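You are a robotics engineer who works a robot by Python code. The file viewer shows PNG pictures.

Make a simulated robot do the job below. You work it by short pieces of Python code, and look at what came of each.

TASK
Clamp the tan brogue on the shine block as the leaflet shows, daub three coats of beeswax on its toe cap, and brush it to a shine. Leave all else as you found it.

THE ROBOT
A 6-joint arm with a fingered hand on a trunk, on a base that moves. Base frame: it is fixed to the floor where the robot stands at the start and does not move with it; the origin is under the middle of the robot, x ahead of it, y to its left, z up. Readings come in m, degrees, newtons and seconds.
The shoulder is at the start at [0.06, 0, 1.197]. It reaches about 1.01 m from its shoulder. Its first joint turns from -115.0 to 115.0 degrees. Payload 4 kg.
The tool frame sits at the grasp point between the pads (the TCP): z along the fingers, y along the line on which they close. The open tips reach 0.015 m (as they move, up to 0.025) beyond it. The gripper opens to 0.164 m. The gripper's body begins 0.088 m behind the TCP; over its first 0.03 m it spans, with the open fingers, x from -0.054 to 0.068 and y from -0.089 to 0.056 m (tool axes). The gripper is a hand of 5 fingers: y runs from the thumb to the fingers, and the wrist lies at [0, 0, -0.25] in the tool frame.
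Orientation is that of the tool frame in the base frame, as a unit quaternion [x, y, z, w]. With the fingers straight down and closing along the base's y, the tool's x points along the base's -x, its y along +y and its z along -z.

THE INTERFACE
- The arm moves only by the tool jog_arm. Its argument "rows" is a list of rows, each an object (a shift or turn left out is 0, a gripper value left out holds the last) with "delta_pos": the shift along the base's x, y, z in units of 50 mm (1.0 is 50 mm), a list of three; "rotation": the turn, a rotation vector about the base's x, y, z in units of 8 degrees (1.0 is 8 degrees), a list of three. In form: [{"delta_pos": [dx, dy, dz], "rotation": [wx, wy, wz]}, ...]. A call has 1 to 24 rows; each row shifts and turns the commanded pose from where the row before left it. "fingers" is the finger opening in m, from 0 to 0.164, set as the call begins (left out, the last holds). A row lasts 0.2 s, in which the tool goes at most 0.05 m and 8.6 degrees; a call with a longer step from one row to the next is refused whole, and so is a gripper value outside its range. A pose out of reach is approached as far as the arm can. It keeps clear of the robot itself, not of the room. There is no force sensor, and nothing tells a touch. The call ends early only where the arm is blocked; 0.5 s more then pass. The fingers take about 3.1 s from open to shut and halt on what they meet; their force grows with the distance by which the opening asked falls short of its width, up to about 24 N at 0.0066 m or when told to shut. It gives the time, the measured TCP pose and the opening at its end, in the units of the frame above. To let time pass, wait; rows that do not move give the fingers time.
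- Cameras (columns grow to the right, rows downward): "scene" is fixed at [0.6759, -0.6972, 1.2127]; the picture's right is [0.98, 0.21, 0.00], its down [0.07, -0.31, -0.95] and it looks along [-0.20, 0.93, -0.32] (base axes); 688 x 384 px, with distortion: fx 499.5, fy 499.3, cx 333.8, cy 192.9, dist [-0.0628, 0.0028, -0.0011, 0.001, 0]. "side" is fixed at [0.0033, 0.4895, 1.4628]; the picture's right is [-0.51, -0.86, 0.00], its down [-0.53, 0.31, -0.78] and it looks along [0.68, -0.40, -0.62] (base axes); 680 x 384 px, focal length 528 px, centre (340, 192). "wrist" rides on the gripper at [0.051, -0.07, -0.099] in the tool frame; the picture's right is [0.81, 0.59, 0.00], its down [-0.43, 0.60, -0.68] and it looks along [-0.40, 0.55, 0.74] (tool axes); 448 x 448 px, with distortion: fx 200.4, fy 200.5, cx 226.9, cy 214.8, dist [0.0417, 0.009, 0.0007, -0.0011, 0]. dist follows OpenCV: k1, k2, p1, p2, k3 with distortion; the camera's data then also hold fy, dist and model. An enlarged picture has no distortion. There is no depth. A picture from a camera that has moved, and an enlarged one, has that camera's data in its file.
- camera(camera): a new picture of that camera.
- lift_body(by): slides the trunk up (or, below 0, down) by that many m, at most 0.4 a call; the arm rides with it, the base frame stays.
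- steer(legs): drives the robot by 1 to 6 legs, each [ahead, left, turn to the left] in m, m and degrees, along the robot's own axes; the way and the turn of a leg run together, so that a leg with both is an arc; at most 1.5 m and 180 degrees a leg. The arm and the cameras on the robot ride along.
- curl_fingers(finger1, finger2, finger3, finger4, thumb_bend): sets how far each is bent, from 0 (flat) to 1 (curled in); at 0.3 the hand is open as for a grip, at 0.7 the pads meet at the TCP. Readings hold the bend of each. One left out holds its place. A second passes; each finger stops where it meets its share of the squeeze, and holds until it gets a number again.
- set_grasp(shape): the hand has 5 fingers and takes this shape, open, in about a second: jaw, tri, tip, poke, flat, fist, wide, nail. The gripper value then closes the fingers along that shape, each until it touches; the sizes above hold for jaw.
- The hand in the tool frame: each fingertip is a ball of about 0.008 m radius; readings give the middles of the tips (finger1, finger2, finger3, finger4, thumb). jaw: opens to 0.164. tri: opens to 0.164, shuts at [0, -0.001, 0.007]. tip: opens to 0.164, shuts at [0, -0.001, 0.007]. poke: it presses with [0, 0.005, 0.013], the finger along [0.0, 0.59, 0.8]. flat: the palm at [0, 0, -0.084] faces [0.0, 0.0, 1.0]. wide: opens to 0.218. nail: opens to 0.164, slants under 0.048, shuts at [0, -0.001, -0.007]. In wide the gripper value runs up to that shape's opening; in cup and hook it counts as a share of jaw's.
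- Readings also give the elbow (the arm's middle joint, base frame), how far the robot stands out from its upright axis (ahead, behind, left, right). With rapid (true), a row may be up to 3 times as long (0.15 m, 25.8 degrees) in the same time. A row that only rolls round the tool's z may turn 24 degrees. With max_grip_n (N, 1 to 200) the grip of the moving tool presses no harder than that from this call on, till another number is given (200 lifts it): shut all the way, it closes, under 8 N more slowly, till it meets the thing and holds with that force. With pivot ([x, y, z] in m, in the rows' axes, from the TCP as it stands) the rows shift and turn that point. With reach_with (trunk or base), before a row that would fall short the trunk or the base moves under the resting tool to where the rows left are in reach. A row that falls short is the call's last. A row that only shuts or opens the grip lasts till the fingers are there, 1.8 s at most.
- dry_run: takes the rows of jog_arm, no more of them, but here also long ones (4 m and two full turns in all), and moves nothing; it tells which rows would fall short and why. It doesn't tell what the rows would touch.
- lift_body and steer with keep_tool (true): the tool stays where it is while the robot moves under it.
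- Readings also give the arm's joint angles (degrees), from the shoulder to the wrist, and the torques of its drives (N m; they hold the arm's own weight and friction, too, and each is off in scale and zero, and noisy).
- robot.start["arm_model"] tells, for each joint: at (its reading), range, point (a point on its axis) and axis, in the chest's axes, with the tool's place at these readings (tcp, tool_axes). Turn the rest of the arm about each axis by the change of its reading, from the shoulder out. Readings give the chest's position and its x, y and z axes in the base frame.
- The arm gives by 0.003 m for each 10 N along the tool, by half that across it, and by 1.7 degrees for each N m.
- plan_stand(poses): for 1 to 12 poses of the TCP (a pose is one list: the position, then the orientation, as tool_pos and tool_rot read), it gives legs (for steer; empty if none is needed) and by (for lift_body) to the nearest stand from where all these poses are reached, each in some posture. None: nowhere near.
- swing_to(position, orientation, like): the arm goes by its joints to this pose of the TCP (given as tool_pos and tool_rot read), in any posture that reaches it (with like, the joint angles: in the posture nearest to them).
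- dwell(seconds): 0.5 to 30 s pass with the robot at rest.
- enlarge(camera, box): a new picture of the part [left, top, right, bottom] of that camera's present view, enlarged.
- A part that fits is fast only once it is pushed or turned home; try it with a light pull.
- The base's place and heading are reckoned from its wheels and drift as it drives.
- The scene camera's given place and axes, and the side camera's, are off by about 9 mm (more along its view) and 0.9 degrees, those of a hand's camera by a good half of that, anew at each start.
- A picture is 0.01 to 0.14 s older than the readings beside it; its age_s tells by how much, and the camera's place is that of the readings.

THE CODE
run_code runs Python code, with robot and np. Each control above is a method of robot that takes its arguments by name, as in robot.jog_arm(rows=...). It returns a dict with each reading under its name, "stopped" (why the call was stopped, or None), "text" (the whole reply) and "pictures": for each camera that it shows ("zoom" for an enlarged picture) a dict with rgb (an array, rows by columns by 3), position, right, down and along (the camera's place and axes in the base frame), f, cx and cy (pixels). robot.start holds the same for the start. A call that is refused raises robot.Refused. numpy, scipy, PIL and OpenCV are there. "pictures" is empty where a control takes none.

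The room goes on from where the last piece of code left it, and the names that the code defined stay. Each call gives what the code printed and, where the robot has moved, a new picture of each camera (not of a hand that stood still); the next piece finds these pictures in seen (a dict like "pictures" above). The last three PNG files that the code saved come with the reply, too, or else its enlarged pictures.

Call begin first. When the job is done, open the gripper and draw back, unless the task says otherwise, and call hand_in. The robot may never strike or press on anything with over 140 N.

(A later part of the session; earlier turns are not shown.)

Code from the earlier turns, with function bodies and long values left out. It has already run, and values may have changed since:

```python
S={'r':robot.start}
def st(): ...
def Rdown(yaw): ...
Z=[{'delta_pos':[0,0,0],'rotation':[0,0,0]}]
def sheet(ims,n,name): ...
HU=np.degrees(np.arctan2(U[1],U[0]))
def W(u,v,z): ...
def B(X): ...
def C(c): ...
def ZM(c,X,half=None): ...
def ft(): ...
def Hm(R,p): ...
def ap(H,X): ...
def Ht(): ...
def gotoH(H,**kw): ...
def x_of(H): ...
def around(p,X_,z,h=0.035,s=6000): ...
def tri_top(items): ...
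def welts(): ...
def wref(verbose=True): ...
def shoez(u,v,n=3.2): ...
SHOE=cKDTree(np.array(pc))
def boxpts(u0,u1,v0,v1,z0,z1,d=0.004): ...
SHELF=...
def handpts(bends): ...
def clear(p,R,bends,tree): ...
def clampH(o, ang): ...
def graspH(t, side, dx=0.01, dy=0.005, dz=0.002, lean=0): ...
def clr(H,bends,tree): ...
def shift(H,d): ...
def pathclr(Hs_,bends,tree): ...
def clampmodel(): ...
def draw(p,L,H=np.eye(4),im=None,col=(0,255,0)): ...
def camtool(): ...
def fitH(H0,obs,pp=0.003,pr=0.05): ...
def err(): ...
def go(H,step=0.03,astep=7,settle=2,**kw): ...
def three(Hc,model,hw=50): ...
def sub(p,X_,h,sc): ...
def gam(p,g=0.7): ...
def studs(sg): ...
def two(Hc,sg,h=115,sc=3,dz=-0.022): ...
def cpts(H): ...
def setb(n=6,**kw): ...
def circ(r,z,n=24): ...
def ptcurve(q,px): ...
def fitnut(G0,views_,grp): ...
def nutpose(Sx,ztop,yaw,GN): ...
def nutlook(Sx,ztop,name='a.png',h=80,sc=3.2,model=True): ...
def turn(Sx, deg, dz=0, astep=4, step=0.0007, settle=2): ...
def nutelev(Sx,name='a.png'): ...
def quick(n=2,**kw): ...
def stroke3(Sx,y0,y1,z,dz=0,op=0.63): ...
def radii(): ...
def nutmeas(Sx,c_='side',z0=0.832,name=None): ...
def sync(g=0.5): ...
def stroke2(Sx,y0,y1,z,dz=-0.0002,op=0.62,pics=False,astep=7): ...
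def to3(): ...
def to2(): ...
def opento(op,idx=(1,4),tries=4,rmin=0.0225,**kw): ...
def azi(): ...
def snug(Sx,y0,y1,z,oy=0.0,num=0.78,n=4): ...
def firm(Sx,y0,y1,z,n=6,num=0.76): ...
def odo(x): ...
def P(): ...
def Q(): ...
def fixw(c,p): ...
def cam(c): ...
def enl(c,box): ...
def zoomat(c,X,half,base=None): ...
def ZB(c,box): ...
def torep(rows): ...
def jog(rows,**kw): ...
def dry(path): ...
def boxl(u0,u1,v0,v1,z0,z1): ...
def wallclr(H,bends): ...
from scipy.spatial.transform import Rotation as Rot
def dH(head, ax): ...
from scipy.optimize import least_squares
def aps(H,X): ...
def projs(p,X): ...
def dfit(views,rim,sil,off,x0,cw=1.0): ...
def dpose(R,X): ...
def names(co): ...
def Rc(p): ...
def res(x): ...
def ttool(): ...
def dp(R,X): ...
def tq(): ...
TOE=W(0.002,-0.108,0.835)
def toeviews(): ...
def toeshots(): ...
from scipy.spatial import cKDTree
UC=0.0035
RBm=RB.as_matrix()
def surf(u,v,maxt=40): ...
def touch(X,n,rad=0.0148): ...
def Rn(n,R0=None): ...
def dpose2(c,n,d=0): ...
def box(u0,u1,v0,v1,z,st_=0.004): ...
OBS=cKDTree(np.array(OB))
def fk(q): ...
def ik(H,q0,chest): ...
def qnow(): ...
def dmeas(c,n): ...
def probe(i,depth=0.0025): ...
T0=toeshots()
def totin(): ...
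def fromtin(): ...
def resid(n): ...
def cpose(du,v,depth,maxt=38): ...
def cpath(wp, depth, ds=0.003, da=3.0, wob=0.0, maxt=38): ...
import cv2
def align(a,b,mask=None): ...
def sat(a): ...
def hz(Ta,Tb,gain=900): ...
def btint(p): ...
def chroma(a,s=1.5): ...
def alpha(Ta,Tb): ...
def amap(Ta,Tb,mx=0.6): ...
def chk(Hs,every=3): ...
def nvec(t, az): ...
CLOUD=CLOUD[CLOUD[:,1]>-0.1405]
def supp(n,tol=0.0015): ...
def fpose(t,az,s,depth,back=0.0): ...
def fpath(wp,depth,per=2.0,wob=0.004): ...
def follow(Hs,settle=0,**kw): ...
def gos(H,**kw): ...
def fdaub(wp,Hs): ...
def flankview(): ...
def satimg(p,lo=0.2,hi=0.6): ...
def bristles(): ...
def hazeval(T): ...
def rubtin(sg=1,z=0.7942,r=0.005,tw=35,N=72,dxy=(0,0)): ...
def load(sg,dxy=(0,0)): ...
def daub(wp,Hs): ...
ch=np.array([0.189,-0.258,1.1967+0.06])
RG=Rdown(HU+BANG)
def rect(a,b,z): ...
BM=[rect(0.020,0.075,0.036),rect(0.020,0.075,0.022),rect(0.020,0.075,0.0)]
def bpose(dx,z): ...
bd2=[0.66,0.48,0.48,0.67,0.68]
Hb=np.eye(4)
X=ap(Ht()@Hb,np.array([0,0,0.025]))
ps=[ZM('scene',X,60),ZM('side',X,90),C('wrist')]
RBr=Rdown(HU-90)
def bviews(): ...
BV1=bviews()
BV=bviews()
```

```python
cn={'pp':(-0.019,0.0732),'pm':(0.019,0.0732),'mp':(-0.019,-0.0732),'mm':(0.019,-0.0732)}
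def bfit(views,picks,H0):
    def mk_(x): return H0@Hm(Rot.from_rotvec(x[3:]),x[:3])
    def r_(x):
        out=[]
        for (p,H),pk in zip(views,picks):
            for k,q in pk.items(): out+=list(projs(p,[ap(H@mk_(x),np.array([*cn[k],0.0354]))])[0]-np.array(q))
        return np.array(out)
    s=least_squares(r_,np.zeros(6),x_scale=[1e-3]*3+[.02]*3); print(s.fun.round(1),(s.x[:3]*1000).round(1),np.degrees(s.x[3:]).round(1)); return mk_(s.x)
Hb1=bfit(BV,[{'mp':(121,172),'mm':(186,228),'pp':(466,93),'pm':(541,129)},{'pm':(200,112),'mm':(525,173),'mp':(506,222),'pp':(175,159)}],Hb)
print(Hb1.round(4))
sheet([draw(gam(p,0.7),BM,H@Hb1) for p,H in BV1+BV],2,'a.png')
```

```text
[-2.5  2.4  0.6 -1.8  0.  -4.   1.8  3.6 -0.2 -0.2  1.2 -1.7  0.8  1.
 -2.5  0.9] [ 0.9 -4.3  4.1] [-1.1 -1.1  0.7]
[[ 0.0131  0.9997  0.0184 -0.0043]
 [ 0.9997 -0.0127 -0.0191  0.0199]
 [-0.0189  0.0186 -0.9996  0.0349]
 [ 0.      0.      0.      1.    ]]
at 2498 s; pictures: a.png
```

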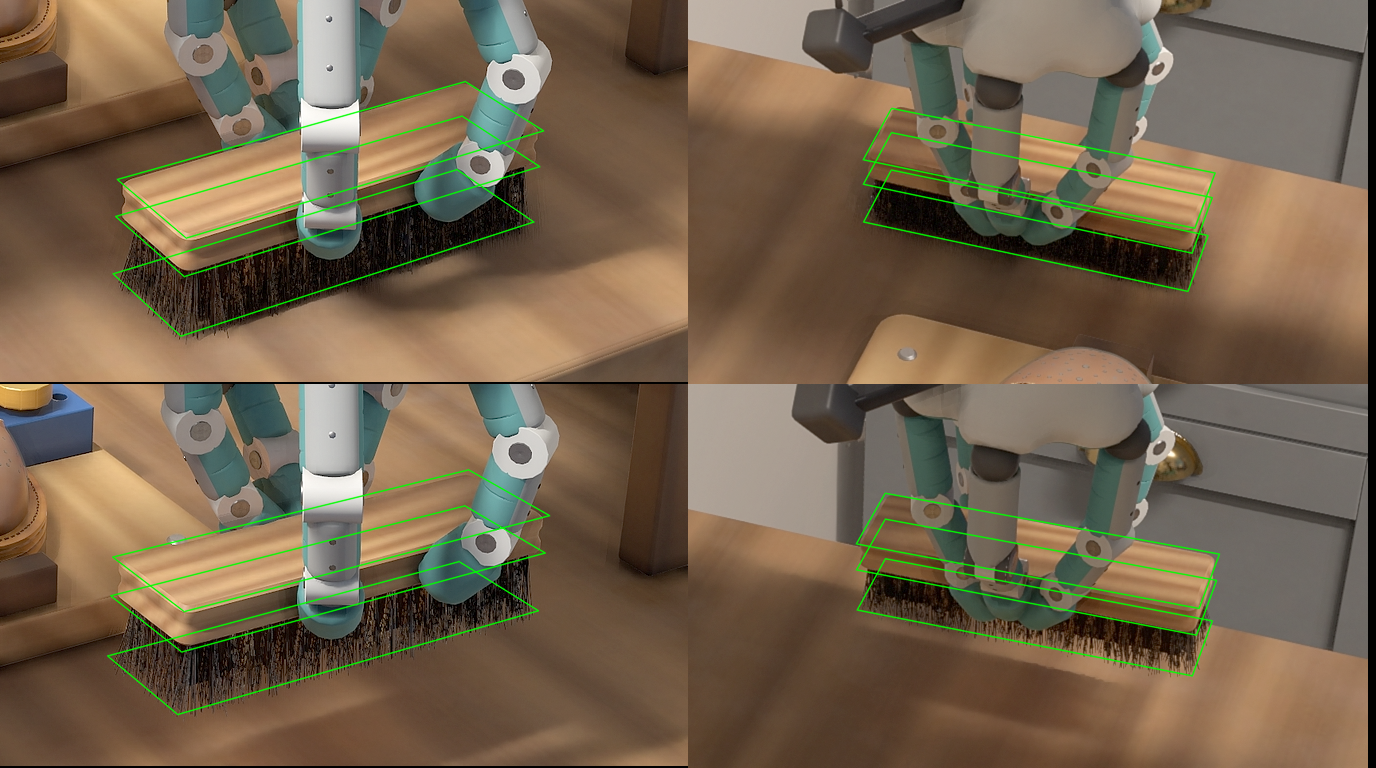

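```python
Hb=Hb1.copy(); Hb[2,3]=0.0352; Hbi=np.linalg.inv(Hb)
bd2=[0.67,0.51,0.51,0.68,0.67]
def bframe(t,az,psi=0):
    n=nvec(t,az); x=nvec(t+90,az); x=Rot.from_rotvec(n*np.radians(psi)).apply(x); return np.c_[x,np.cross(n,x),n]
def brpose(t,az,s,w,depth,psi=0,X=None):
    F=bframe(t,az,psi); n=F[:,2]; X=(supp(n) if X is None else np.array(X))+w*F[:,0]+s*F[:,1]
    L=(CLOUD-X)@F; m=(np.abs(L[:,0])<0.019)&(np.abs(L[:,1])<0.073)
    c=X+n*(L[m,2].max()+resid(n)-depth)
    return Hm(Rot.from_matrix(RBm@F),W(*c))@Hbi
bx=np.array([[a,b,c] for a in np.linspace(-0.02,0.02,5) for b in np.linspace(-0.075,0.075,31) for c in (0,0.012,0.024,0.036)])
def bclr(H,tree): return round(1000*tree.query(aps(H@Hb,bx))[0].min())
def bchk(Hs,q=None):
    q=qnow() if q is None else q; out=[]
    for H in Hs:
        q,e=ik(H,q,ch); out.append(q)
    out=np.array(out)
    print('q',out.min(0).round(0),out.max(0).round(0),'brush-obs',min(bclr(H,OBS) for H in Hs),'hand',int(min(np.minimum(clr(H,bd2,SHOE),clr(H,bd2,OBS)).min() for H in Hs)),'shelf',int(min(clr(H,bd2,SHELF).min() for H in Hs)),round(min(SHELF.query(ap(H,np.array([0,0,-0.25])))[0] for H in Hs),3))
    return q
BHOV=Hm(RBr,W(UC,-0.10,0.915))
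BPARK=Hm(RBr,W(0.10,-0.26,0.915))
def strokes(t,az,w,depth,ncyc,s0=0,amp=0.028,psi=0,X=None,per=8):
    return [brpose(t,az,s0+amp*np.sin(2*np.pi*k/per),w,depth,psi,X) for k in range(1,per+1)]*ncyc
def dobrush(t,az,w,depth,ncyc,s0=0,amp=0.028,psi=0,X=None,per=8):
    gos(brpose(t,az,s0,w,-0.010,psi,X),step=0.02,astep=5); go(brpose(t,az,s0,w,-0.002,psi,X),step=0.004,settle=0); go(brpose(t,az,s0,w,depth,psi,X),step=0.002,settle=0)
    o=follow(strokes(t,az,w,depth,ncyc,s0,amp,psi,X,per))
    print((t,az),[(-(m_[:3,3]-c_[:3,3])@c_[:3,2]*1000).round(1).item() for c_,m_,t_ in o],ttool()[:,2].round(4),S['r']['width'])
    go(brpose(t,az,s0,w,-0.012,psi,X),step=0.005,settle=0)
def bshots():
    gos(BHOV,astep=5); gos(BPARK); sync(0.3); return [ZM('scene',TOE,45),ZM('side',TOE,45)]
U0=[ZM('scene',TOE,45),ZM('side',TOE,45)]
X0=(UC,-0.108,0.8415)
bchk([BHOV]+strokes(12,0,0,0.002,1,X=X0))
gos(Hm(RBr,W(0.07,-0.24,0.915))); gos(BPARK); U0=[ZM('scene',TOE,45),ZM('side',TOE,45)]
gos(BHOV); sync(0.4)
dobrush(12,0,0,0.002,6,X=X0)
U1=bshots()
sheet([U0[0]['rgb'],U1[0]['rgb'],U0[1]['rgb'],U1[1]['rgb']],2,'a.png')
```

```text
q [-47.  36. 115.   0.  19.  49.] [-40.  44. 125.  45.  24.  98.] brush-obs 33 hand 14 shelf 153 0.309
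(12, 0) [2.2, 2.0] [0.0105 0.0061 0.0058 0.0076 0.0039] 0.0234
at 2520 s; pictures: scene, wrist, side, a.png
```

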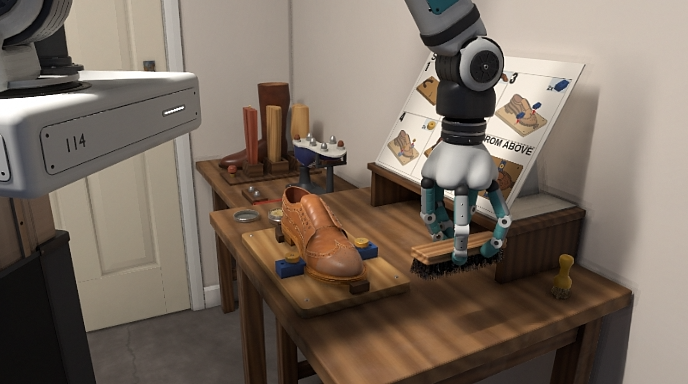

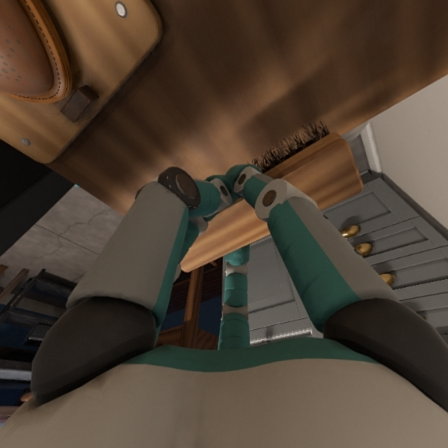

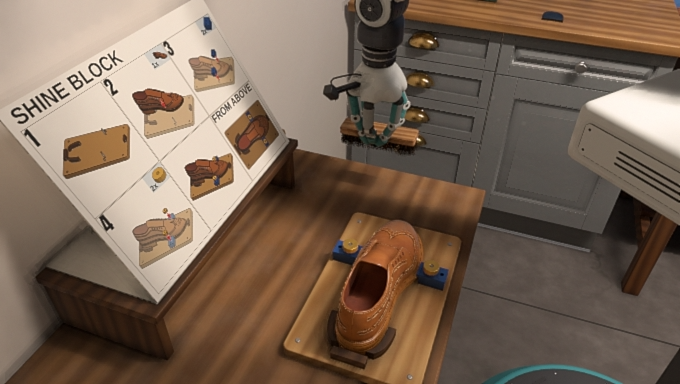

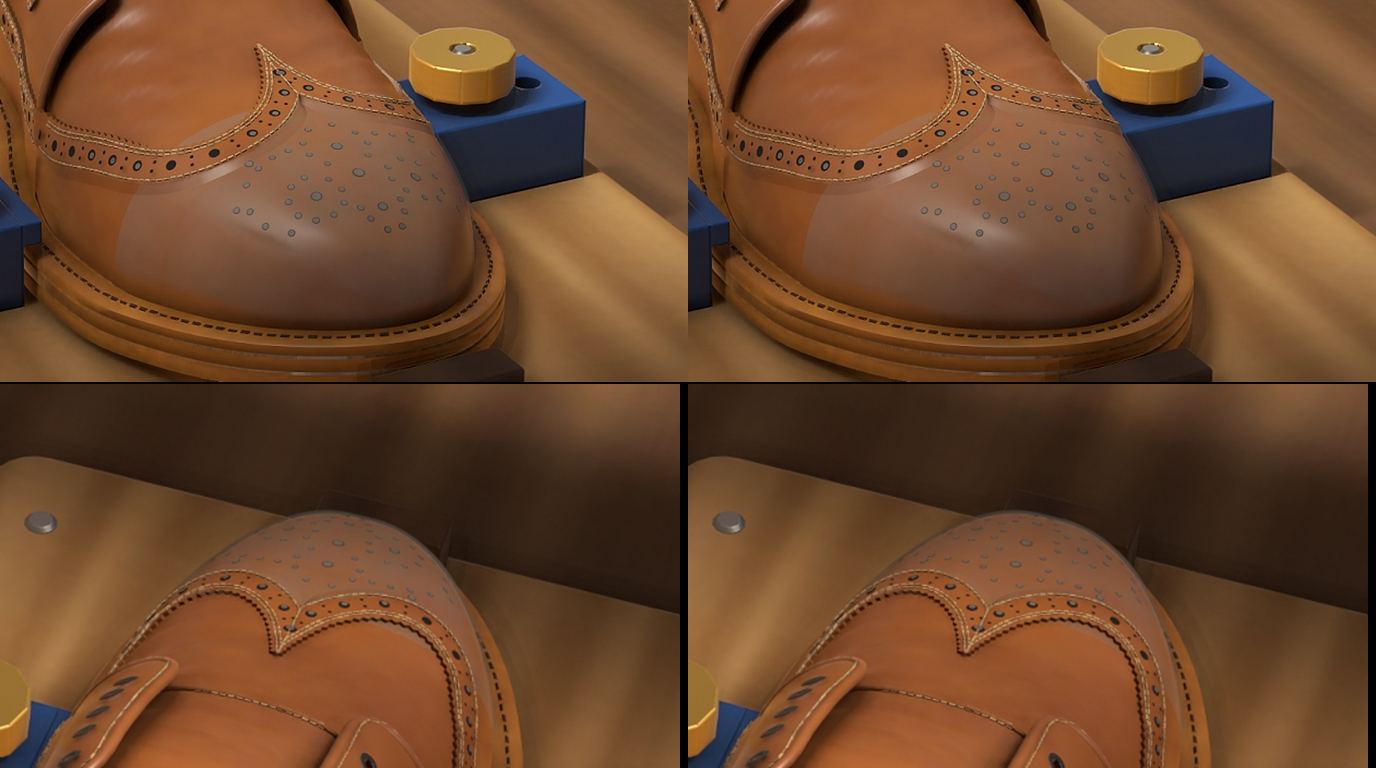

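```python
def hz2(Ta,Tb,gain=900,sg=1):
    out=[]
    for i in range(2):
        a,b=Ta[i]['rgb'],Tb[i]['rgb']; m=np.zeros(a.shape[:2],np.float32)
        if i==0: m[40:300,60:440]=1
        else: m[140:330,190:480]=1
        b2,Wm=align(a,b,m); d=(sat(b2)-sat(a))*sg
        out.append(np.ascontiguousarray(cv2.applyColorMap(np.clip(d*gain+40,0,255).astype(np.uint8),cv2.COLORMAP_JET)[...,::-1]))
    return out
print([h[1] for h in hazeval(U0)],[h[1] for h in hazeval(U1)])
gos(BHOV); sync(0.4)
dobrush(12,0,0,0.003,12,X=X0)
U2=bshots(); print([h[1] for h in hazeval(U2)])
sheet([U2[0]['rgb'],U2[1]['rgb']]+hz2(U0,U1,1500,-1)+hz2(U0,U2,900,-1),2,'a.png')
```

```text
[np.float64(0.529), np.float64(0.473), np.float64(0.466), np.float64(0.504)] [np.float64(0.496), np.float64(0.477), np.float64(0.473), np.float64(0.46)]
(12, 0) [2.4, 2.4, 2.5, 2.5] [0.0086 0.0063 0.0063 0.0076 0.0045] 0.0233
[np.float64(0.401), np.float64(0.473), np.float64(0.466), np.float64(0.368)]
at 2549 s; pictures: scene, wrist, side, a.png
```

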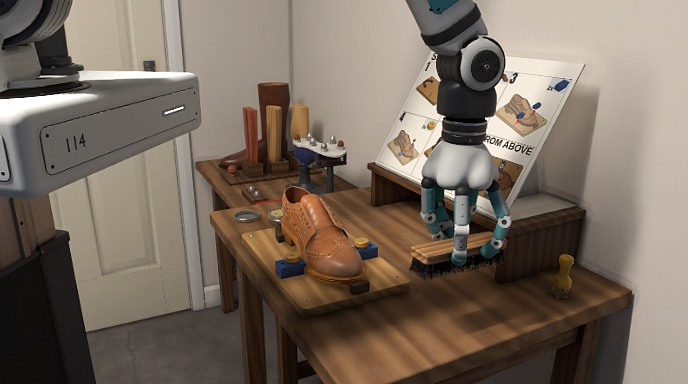

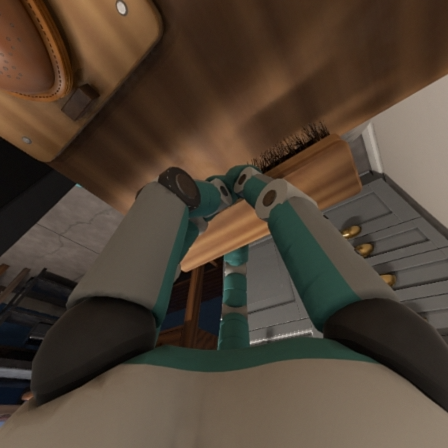

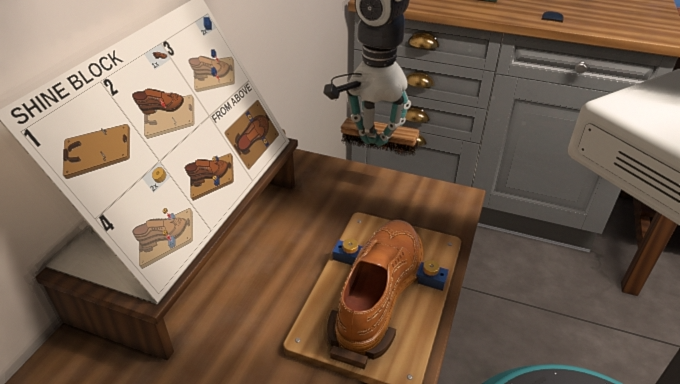

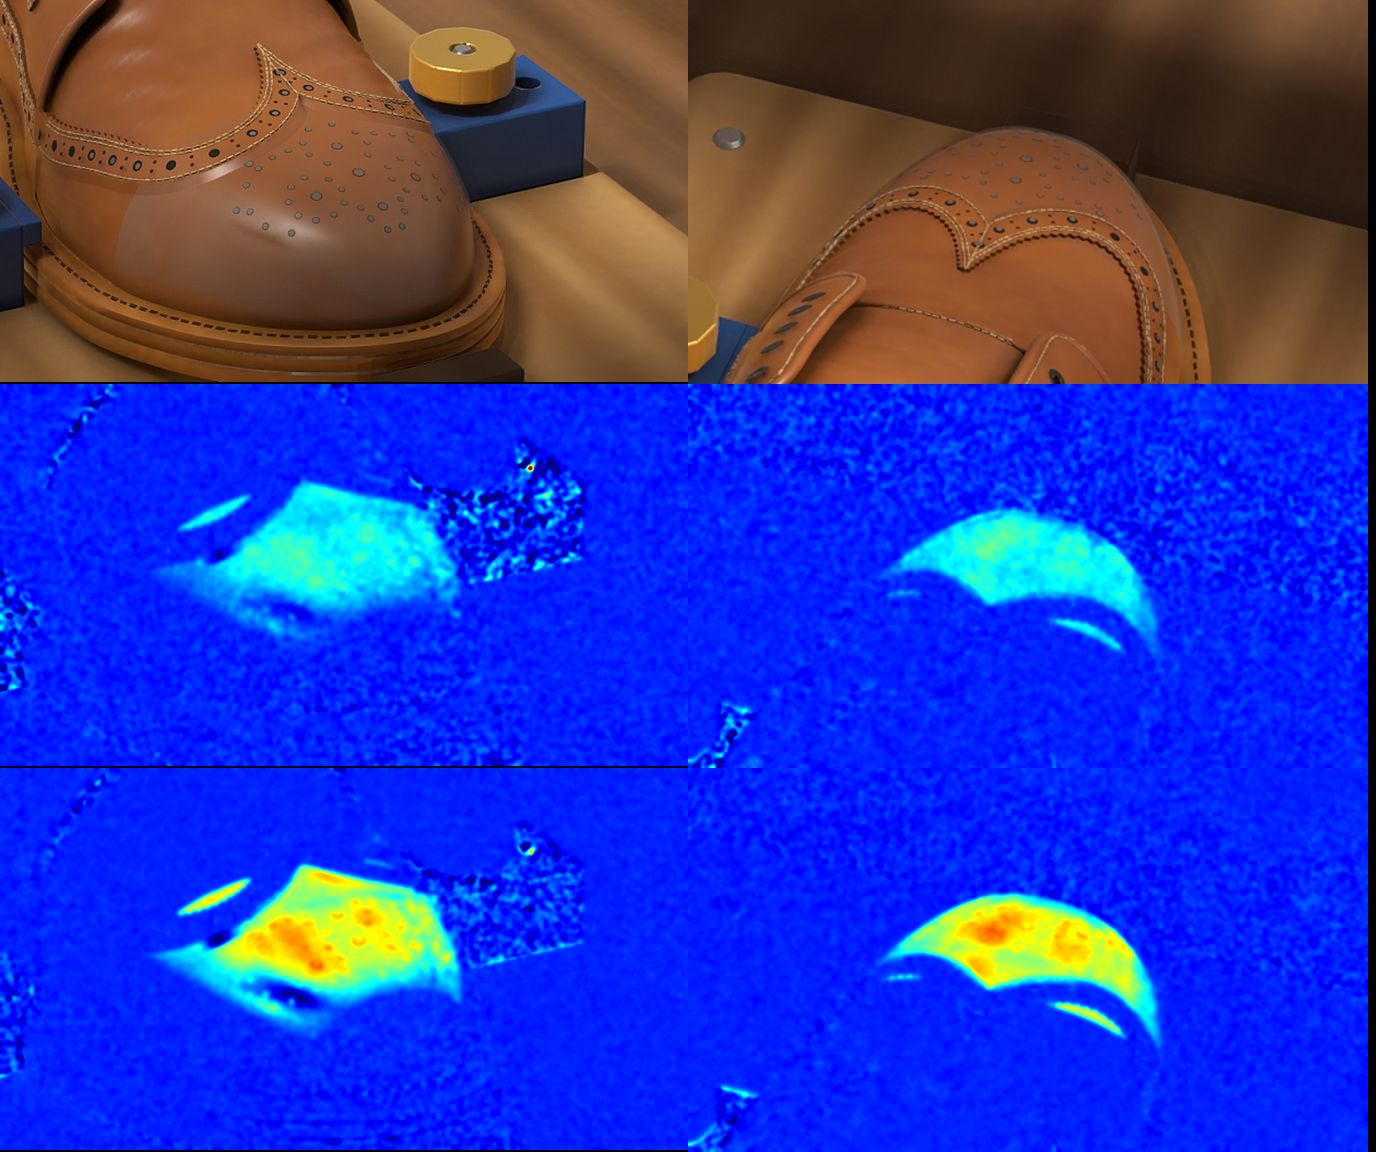

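```python
OBb=np.array([B(x) for x in OBS.data]); OBb=OBb[(OBb[:,1]<0.03)]
OBt=cKDTree(OBb)
CL2=CLOUD[::3]
def cells(sg): return np.array([[UC+sg*0.0385,-0.093,0.826],[UC+sg*0.032,-0.111,0.824],[UC+sg*0.018,-0.129,0.823]])
edge=bx[(bx[:,2]==0)&((np.abs(bx[:,0])>0.019)|(np.abs(bx[:,1])>0.074))]
def ev(t,az,psi,s0,w,amp,cl):
    F=bframe(t,az,psi); n=F[:,2]; X0_=supp(n); cmin=1; dmax=0; mar=1; hs=[]
    for s in (s0-amp,s0+amp):
        X=X0_+w*F[:,0]+s*F[:,1]; L=(CL2-X)@F; m=(np.abs(L[:,0])<0.019)&(np.abs(L[:,1])<0.073)
        h=L[m,2].max(); c=X+n*(h+resid(n)); hs.append(h)
        P_=c+edge@F.T; d=OBt.query(P_)[0].min()
        ins=(np.abs(P_[:,0])<0.103)&(P_[:,1]>-0.165)&(P_[:,2]<0.796)
        if ins.any(): d=-1
        cmin=min(cmin,d); Lc=(cl-(X+n*h))@F; dmax=max(dmax,-Lc[:,2].min()); mar=min(mar,0.02-np.abs(Lc[:,0]).max())
    return cmin,dmax,mar,max(hs)
for sg in (-1,1):
    R_=[]
    for t in (34,38,42,46):
        for az in (50,58,66):
            for psi in (0,15,30,45,60):
                for s0 in (0,0.012,0.024,0.036):
                  for dirn in (1,-1):
                    for w in (0.0,0.006):
                        r=ev(t,sg*az,-sg*psi,-sg*s0*dirn,w,0.018,cells(sg)[:2])
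                        if r[0]>0.007 and r[2]>0.004 and r[3]<0.001: R_.append((round(r[1]*1000,1),t,sg*az,-sg*psi,-sg*s0*dirn,w,round(r[0]*1000),round(r[2]*1000)))
    R_=sorted(set(R_),key=lambda r:r[0]+abs(r[4])*100)
    print(sg); [print(r) for r in R_[:14]]
```

```text
-1
(np.float64(7.8), 42, -58, 0, 0.036, 0.0, 8, 9)
(np.float64(8.3), 38, -58, 30, 0.036, 0.006, 8, 11)
(np.float64(8.7), 34, -58, 30, 0.036, 0.006, 9, 12)
(np.float64(8.7), 34, -58, 45, 0.036, 0.0, 10, 11)
(np.float64(8.7), 34, -58, 45, 0.036, 0.006, 7, 7)
(np.float64(8.7), 34, -58, 60, 0.036, 0.0, 7, 8)
(np.float64(9.0), 34, -66, 60, 0.036, 0.0, 8, 7)
(np.float64(10.3), 42, -50, 15, 0.024, 0.006, 8, 9)
(np.float64(10.3), 42, -50, 0, 0.024, 0.0, 7, 11)
(np.float64(10.6), 34, -50, 30, 0.024, 0.006, 7, 4)
(np.float64(10.6), 34, -50, 30, 0.024, 0.0, 10, 10)
(np.float64(10.2), 46, -50, 15, 0.036, 0.0, 11, 14)
(np.float64(10.3), 42, -50, 15, 0.036, 0.0, 13, 15)
(np.float64(10.3), 42, -50, 0, 0.036, 0.0, 8, 11)
1
(np.float64(7.5), 38, 58, -30, -0.036, 0.0, 7, 11)
(np.float64(7.9), 34, 58, -30, -0.036, 0.006, 10, 11)
(np.float64(7.9), 34, 58, -45, -0.036, 0.0, 9, 11)
(np.float64(9.9), 42, 50, -15, -0.024, 0.006, 8, 9)
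(np.float64(10.1), 38, 50, -15, -0.024, 0.006, 7, 10)
(np.float64(10.3), 34, 50, -30, -0.024, 0.0, 9, 9)
(np.float64(9.8), 46, 50, -15, -0.036, 0.0, 11, 14)
(np.float64(9.9), 42, 50, -15, -0.036, 0.0, 12, 15)
(np.float64(9.9), 42, 50, -15, -0.036, 0.006, 8, 9)
(np.float64(10.1), 38, 50, 0, -0.036, 0.0, 9, 10)
(np.float64(10.1), 38, 50, -15, -0.036, 0.0, 12, 14)
(np.float64(10.1), 38, 50, -15, -0.036, 0.006, 10, 10)
(np.float64(10.1), 38, 50, -30, -0.036, 0.0, 9, 8)
(np.float64(10.3), 34, 50, 0, -0.036, 0.0, 11, 9)
at 2549 s; pictures: none, as the robot has not moved
```

```python
q=bchk(strokes(40,0,0.0,0.003,1))
gos(BHOV); sync(0.4)
dobrush(12,0,0,0.003,15,X=X0)
dobrush(40,0,0.0,0.003,18)
U3=bshots(); print([h[1] for h in hazeval(U3)])
sheet([U3[0]['rgb'],U3[1]['rgb']]+hz2(U0,U3,900,-1)+hz2(T0,U3,900,1),2,'a.png')
```

```text
q [-22.  51. 107.  58.  46.  15.] [-20.  54. 117.  61.  49.  23.] brush-obs 10 hand 15 shelf 153 0.278
(12, 0) [3.7, 2.3, 3.0, 2.8, 3.2] [0.0086 0.0058 0.0063 0.0076 0.0042] 0.0233
OFF [-2.6 -2.6  2.1] [ 0.1 -0.1 -0.1]
(40, 0) [3.1, 3.0, 3.0, 2.9, 1.8, 2.9] [0.0086 0.0058 0.0056 0.0076 0.0042] 0.0237
[np.float64(0.345), np.float64(0.464), np.float64(0.466), np.float64(0.286)]
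at 2621 s; pictures: scene, wrist, side, a.png
```

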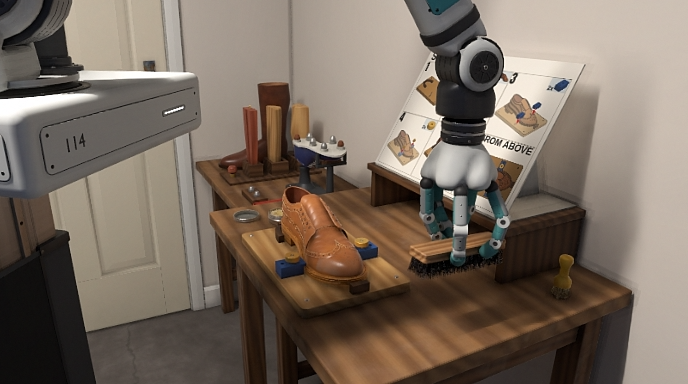

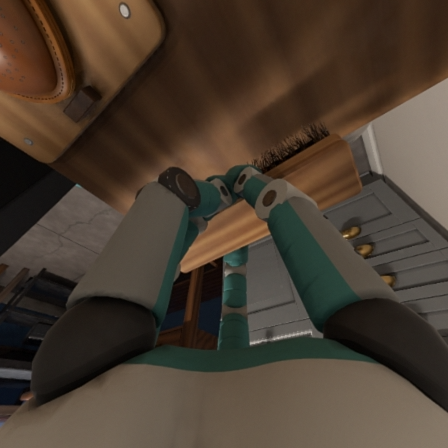

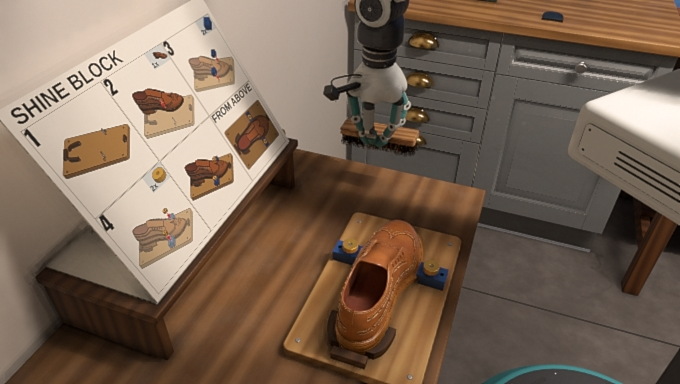

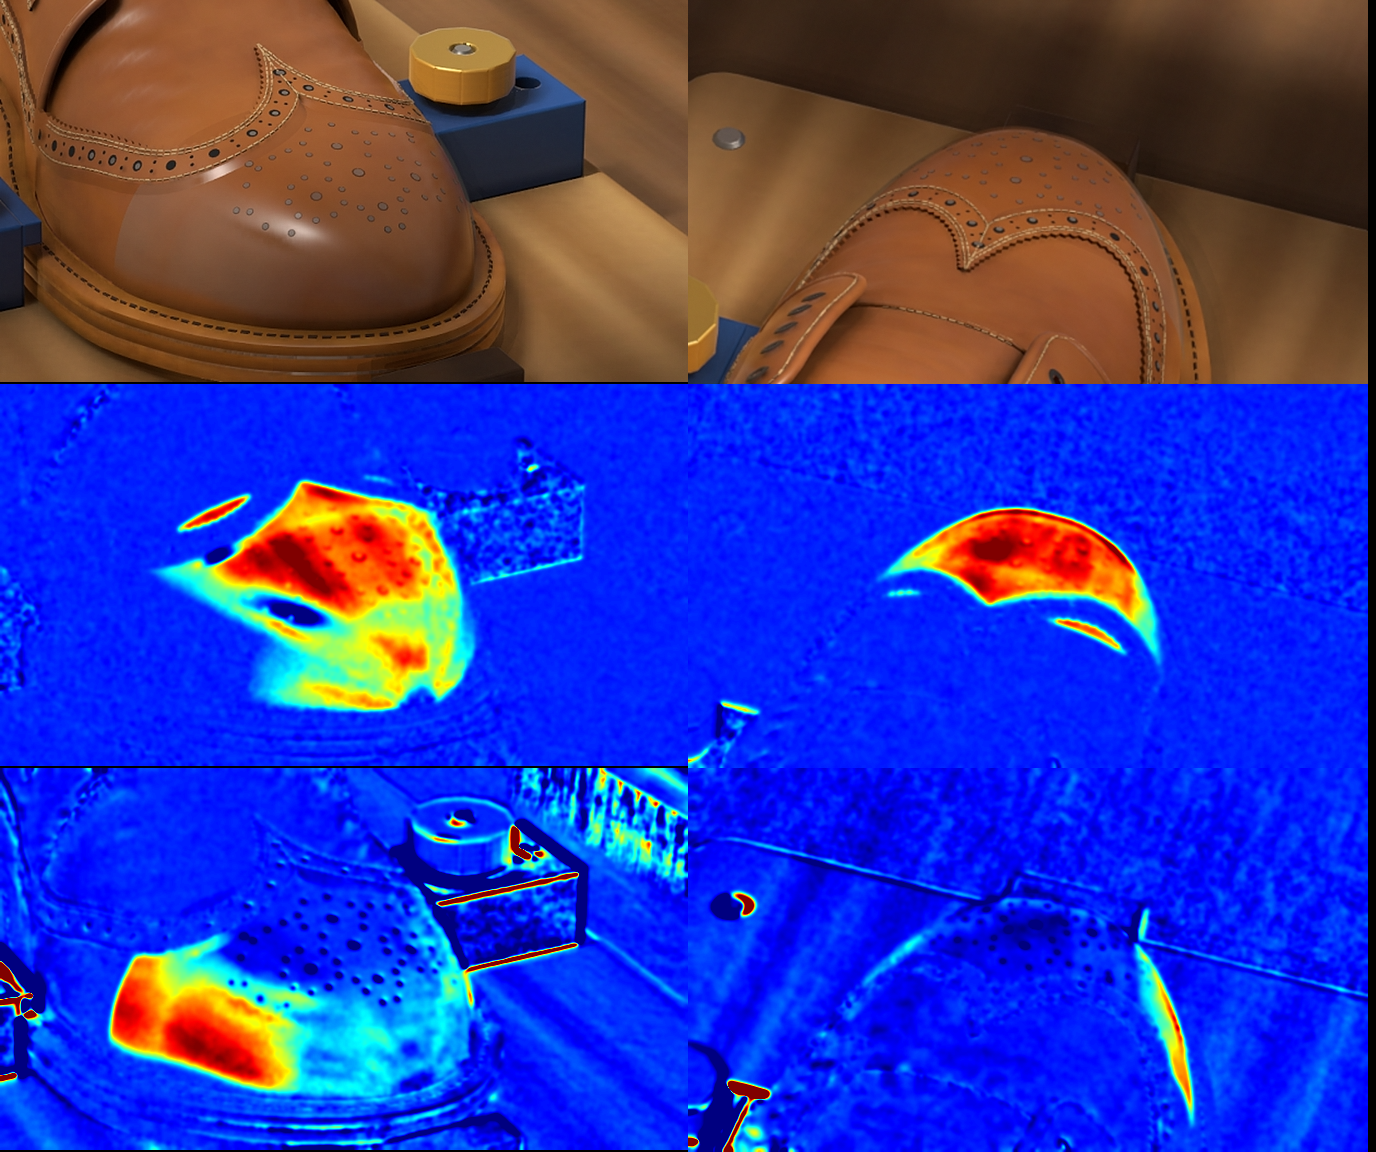

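```python
def swing(a,b,n=10,lift=0.015):
    # a,b = (t,az,s0,w,psi); free-air path between two brushing poses
    a=np.array(a,float); b=np.array(b,float)
    return [brpose(q[0],q[1],q[2],q[3],-lift,q[4]) for q in [a+(b-a)*k/n for k in range(0,n+1)]]
FR=(36,0,0,0,0)
NF=(40,-55,0.030,0.002,20)
print(ev(40,-55,20,0.030,0.002,0.018,cells(-1)[:2]))
sw=swing(FR,NF,12)
q=bchk(sw,np.array([-20,52,110,58,46,20.]))
q=bchk(strokes(40,-55,0.002,0.003,1,s0=0.030,amp=0.018,psi=20),q)
PF=(38,55,-0.030,0.002,-22)
print(ev(38,55,-22,-0.030,0.002,0.018,cells(1)[:2]))
sw2=swing(FR,PF,12)
q=bchk(sw2,np.array([-20,52,110,58,46,20.]))
q=bchk(strokes(38,55,0.002,0.003,1,s0=-0.030,amp=0.018,psi=-22),q)
```

```text
(np.float64(0.00297307119409722), np.float64(0.008726786653776257), np.float64(0.013769996613753242), np.float64(0.00046077110698447874))
q [-25.  44. 115.  57.  39. -25.] [-19.  49. 141. 135.  45.  23.] brush-obs 21 hand 30 shelf 183 0.314
q [-28.  46. 136. 134.  43. -27.] [-25.  48. 140. 140.  47. -23.] brush-obs 2 hand 13 shelf 202 0.411
(np.float64(0.0050550668244009325), np.float64(0.008417170373378188), np.float64(0.01401010526515568), np.float64(0.0005367410822983783))
q [-33.  49.  88.  20.  44.  23.] [-22.  59. 115.  57.  69.  38.] brush-obs 21 hand 33 shelf 125 0.189
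q [-34.  59.  86.  20.  65.  37.] [-32.  62.  92.  21.  68.  39.] brush-obs 5 hand 15 shelf 111 0.175
at 2621 s; pictures: none, as the robot has not moved
```

```python
NF=(40,-51,0.034,0.0,16)
print(ev(40,-51,16,0.034,0.0,0.016,cells(-1)[:2]))
sw=swing(FR,NF,12)
q=bchk(sw,np.array([-20,52,110,58,46,20.]))
q=bchk(strokes(40,-51,0.0,0.003,1,s0=0.034,amp=0.016,psi=16),q)
def flank(Pz,depth,ncyc,amp=0.016,per=6):
    sw=swing(FR,Pz,14)
    gos(sw[0],astep=5); follow(sw[1:],settle=1)
    dobrush(Pz[0],Pz[1],Pz[3],depth,ncyc,s0=Pz[2],amp=amp,psi=Pz[4],per=per)
    pics=[ZM('scene',TOE,80),ZM('side',TOE,80)]
    gos(sw[-1],step=0.005,settle=0); follow(sw[::-1][1:],settle=1)
    return pics
gos(BHOV); sync(0.4)
pics=flank(NF,0.003,20)
U4=bshots(); print([h[1] for h in hazeval(U4)])
sheet([U4[0]['rgb'],pics[1]['rgb'],hz2(U3,U4,1500,-1)[0],hz2(T0,U4,900,1)[0]],2,'a.png')
```

```text
(np.float64(0.011839734109327317), np.float64(0.010055637657997541), np.float64(0.013622049668673), np.float64(0.0005949442609723343))
q [-22.  44. 115.  57.  39. -18.] [-19.  49. 138. 127.  44.  23.] brush-obs 21 hand 30 shelf 183 0.314
q [-25.  46. 134. 126.  42. -21.] [-23.  47. 138. 132.  45. -16.] brush-obs 11 hand 13 shelf 195 0.4
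(40, -51) [2.1, 2.2, 0.0, 0.0, 0.0] [0.0086 0.0058 0.0062 0.0076 0.0048] 0.0238
[np.float64(0.338), np.float64(0.393), np.float64(0.466), np.float64(0.288)]
at 2666 s; pictures: scene, wrist, side, a.png
```

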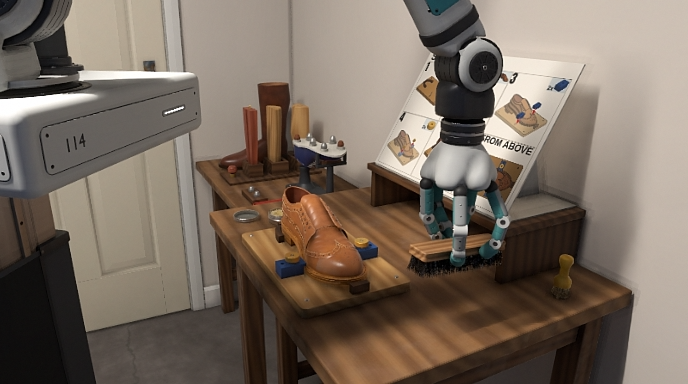

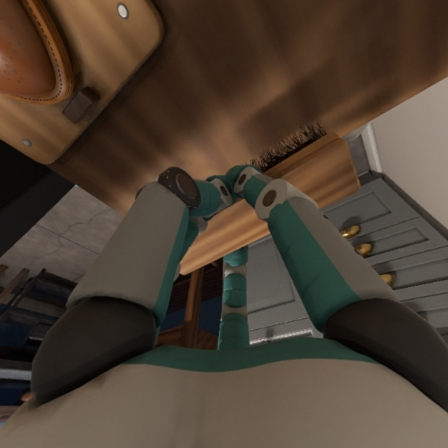

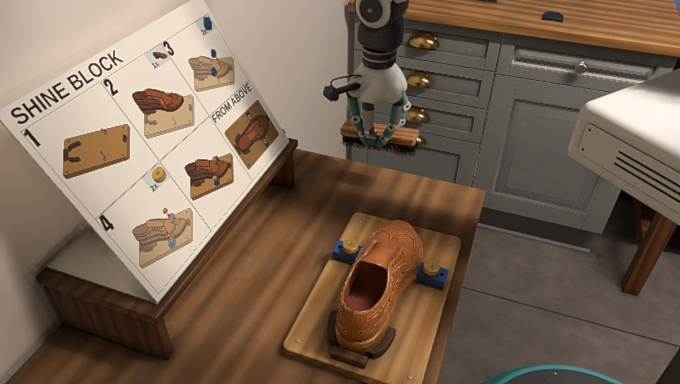

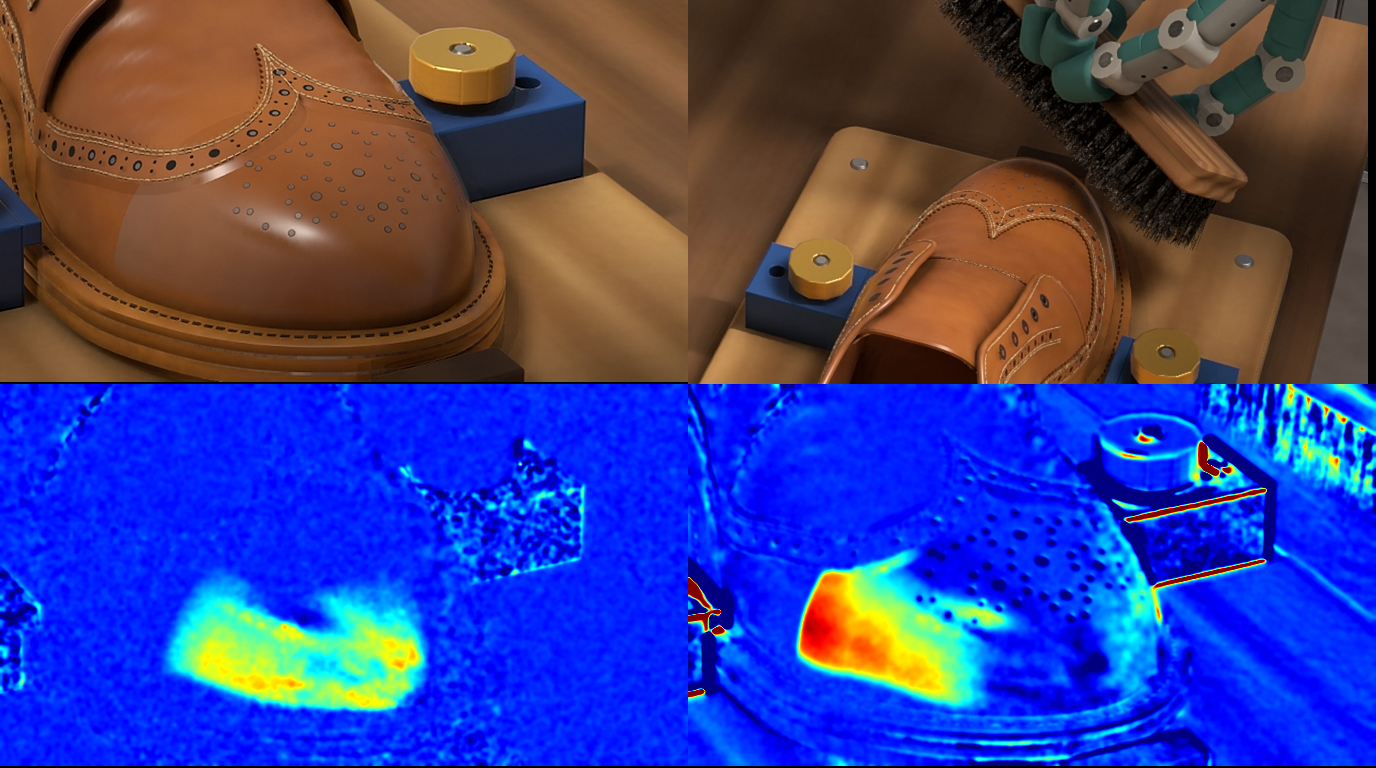

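```python
gos(Hm(RBr,W(0.07,-0.24,0.86)),step=0.02); sync(0.3)
BV2=bviews()
sheet([draw(gam(p,0.7),BM[:2],H@Hb) for p,H in BV2]+[gam(p,0.7)['rgb'] for p,H in BV2],2,'a.png')
for sg in (-1,1):
    R_=[]
    for t in (34,38,42,46):
        for az in (62,68,74):
            for psi in (0,30,50,65,80):
                for s0 in (0.03,0.038,0.046):
                    for w in (-0.005,0.0,0.005):
                        r=ev(t,sg*az,-sg*psi,-sg*s0,w,0.014,cells(sg)[:1])
                        if r[0]>0.006 and r[2]>0.005 and r[3]<0.0012: R_.append((float(round(r[1]*1000,1)),t,sg*az,-sg*psi,-sg*s0,w,round(r[0]*1000),round(r[2]*1000)))
    R_=sorted(set(R_),key=lambda r:r[0]+abs(r[4])*100)
    print(sg); [print(r) for r in R_[:12]]
print(ev(40,0,0,0,0,0.028,cells(-1)[2:]),ev(40,-51,16,0.034,0,0.016,cells(-1)[1:2]),ev(40,0,0,0,0,0.028,cells(-1)[1:2]))
```

```text
-1
(5.7, 46, -68, 0, 0.03, -0.005, 6, 7)
(5.7, 46, -68, 0, 0.038, -0.005, 6, 7)
(5.7, 46, -68, 30, 0.046, 0.005, 7, 17)
(5.7, 46, -68, 30, 0.046, 0.0, 8, 18)
(5.7, 46, -68, 0, 0.046, -0.005, 7, 7)
(5.7, 46, -68, 30, 0.046, -0.005, 8, 13)
(6.5, 46, -62, 0, 0.038, -0.005, 7, 8)
(6.5, 46, -62, 0, 0.038, 0.0, 6, 13)
(7.0, 42, -62, 0, 0.038, 0.005, 7, 17)
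(7.0, 42, -62, 0, 0.038, -0.005, 8, 7)
(7.0, 42, -62, 30, 0.038, 0.005, 7, 14)
(7.0, 42, -62, 0, 0.038, 0.0, 7, 12)
1
(5.5, 46, 62, 0, -0.038, -0.005, 7, 8)
(4.7, 46, 68, -30, -0.046, -0.005, 6, 13)
(4.7, 46, 68, 0, -0.046, -0.005, 6, 6)
(4.7, 46, 68, 0, -0.046, 0.005, 6, 16)
(6.0, 42, 62, 0, -0.038, 0.0, 6, 12)
(5.2, 42, 74, -65, -0.046, 0.0, 7, 17)
(5.2, 42, 74, -80, -0.046, 0.0, 8, 14)
(5.2, 42, 74, -80, -0.046, -0.005, 9, 19)
(6.0, 38, 68, -80, -0.038, 0.0, 6, 11)
(6.0, 42, 62, -30, -0.038, 0.005, 6, 13)
(6.0, 38, 68, -80, -0.038, -0.005, 6, 16)
(6.0, 38, 68, -65, -0.038, -0.005, 6, 19)
(np.float64(0.010039893602959298), np.float64(0.009520551908518832), np.float64(0.013488885005600396), np.float64(0.00029241284060673936)) (np.float64(0.011839734109327317), np.float64(0.0075533869133429556), np.float64(0.013622049668673), np.float64(0.0005949442609723343)) (np.float64(0.010039893602959298), np.float64(0.02032468443975756), np.float64(0.01207952740857146), np.float64(0.00029241284060673936))
at 2667 s; pictures: scene, wrist, side, a.png
```

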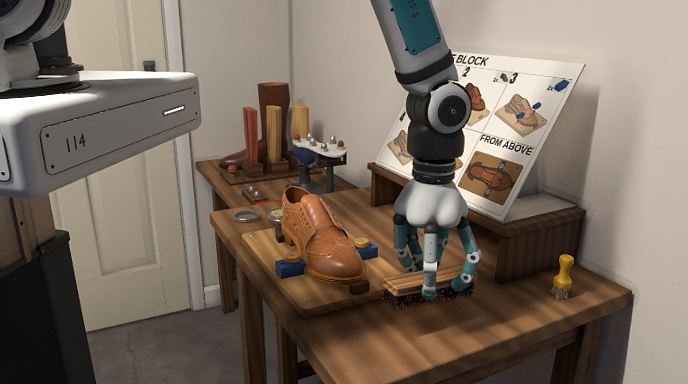

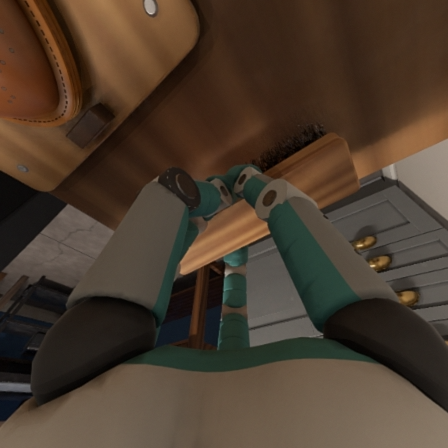

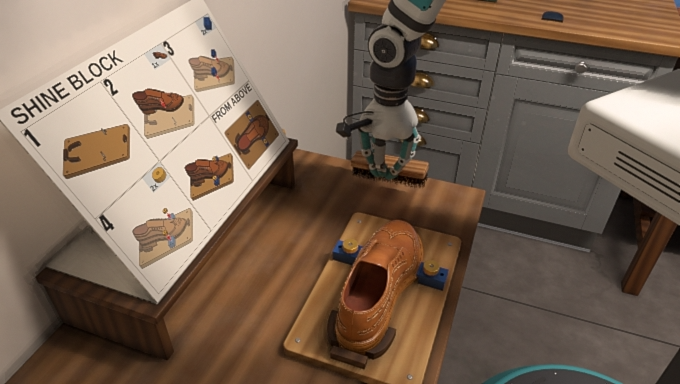

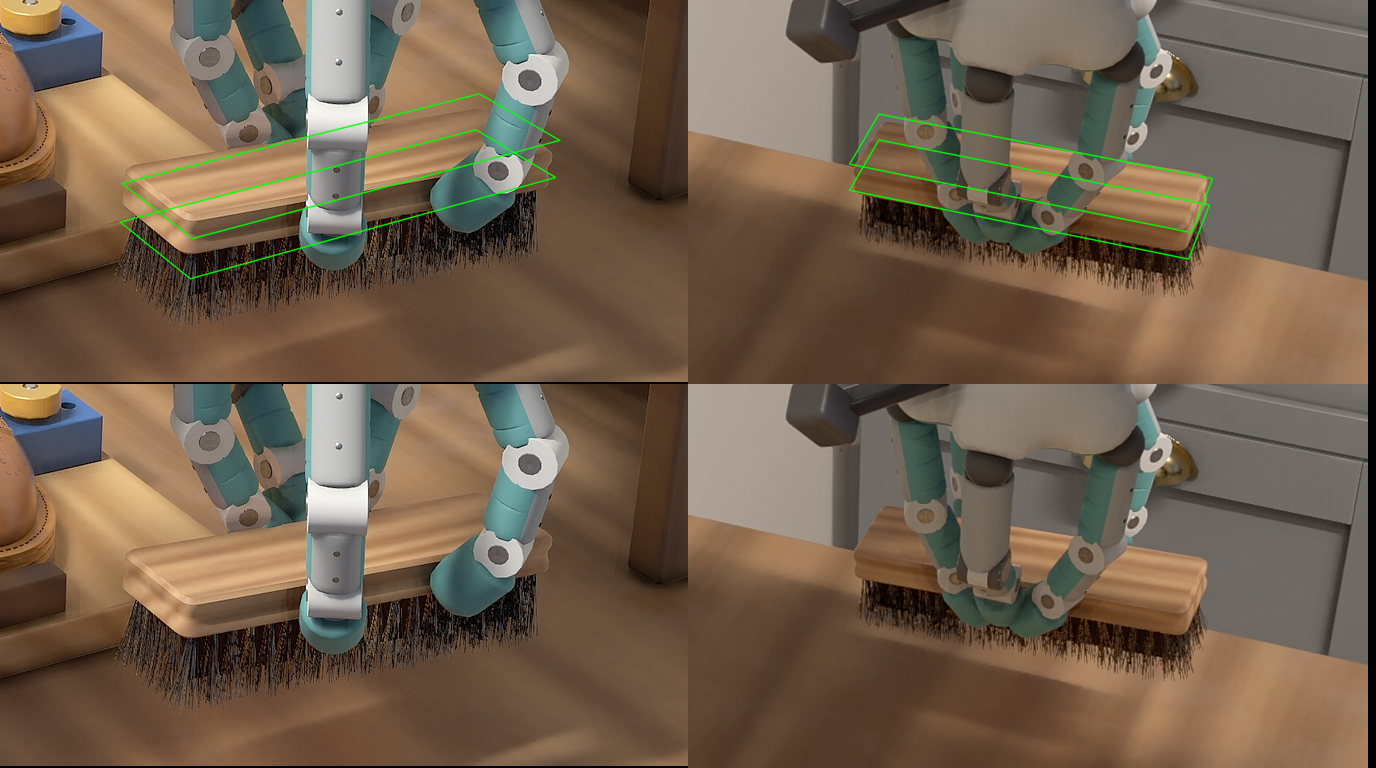

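```python
def regrip(dx,u0=0.07):
    go(Hm(RBr,W(u0,-0.24,0.826)),step=0.012)
    for z in [0.820,0.8175,0.8155,0.814,0.8128]:
        go(Hm(RBr,W(u0,-0.24,z)),step=0.003,settle=1); zz=Ht()[2,3]
        if zz-z>0.0015 and z<0.816: break
    print('down',z,zz)
    jog(Z*2,fingers=0.0,max_grip_n=5)
    jog(Z*9,fingers=0.105); print(ttool().round(4).tolist())
    X=W(u0,-0.26,0.80); pa=[ZM('scene',X,75),ZM('side',X,75)]
    return pa
pa=regrip(0)
sheet([gam(p,0.7)['rgb'] for p in pa],2,'a.png'); st()
```

```text
down 0.8155 0.8171924304255312
[[0.0568, -0.0188, 0.0076], [0.0432, 0.0608, 0.007], [-0.0434, 0.0584, 0.0074], [-0.0569, -0.0191, 0.0066], [0.0002, -0.0609, 0.0068]]
t 2675.2 pos [0.6734, -0.0034, 0.8151] rot [0.942, 0.336, -0.002, 0.0] w 0.1172 j [-30.3, 55.0, 0.0, 102.8, 0.2, 22.3, 80.9] bend [0.45, 0.38, 0.38, 0.45, 0.43]
at 2676 s; pictures: scene, wrist, side, a.png
```

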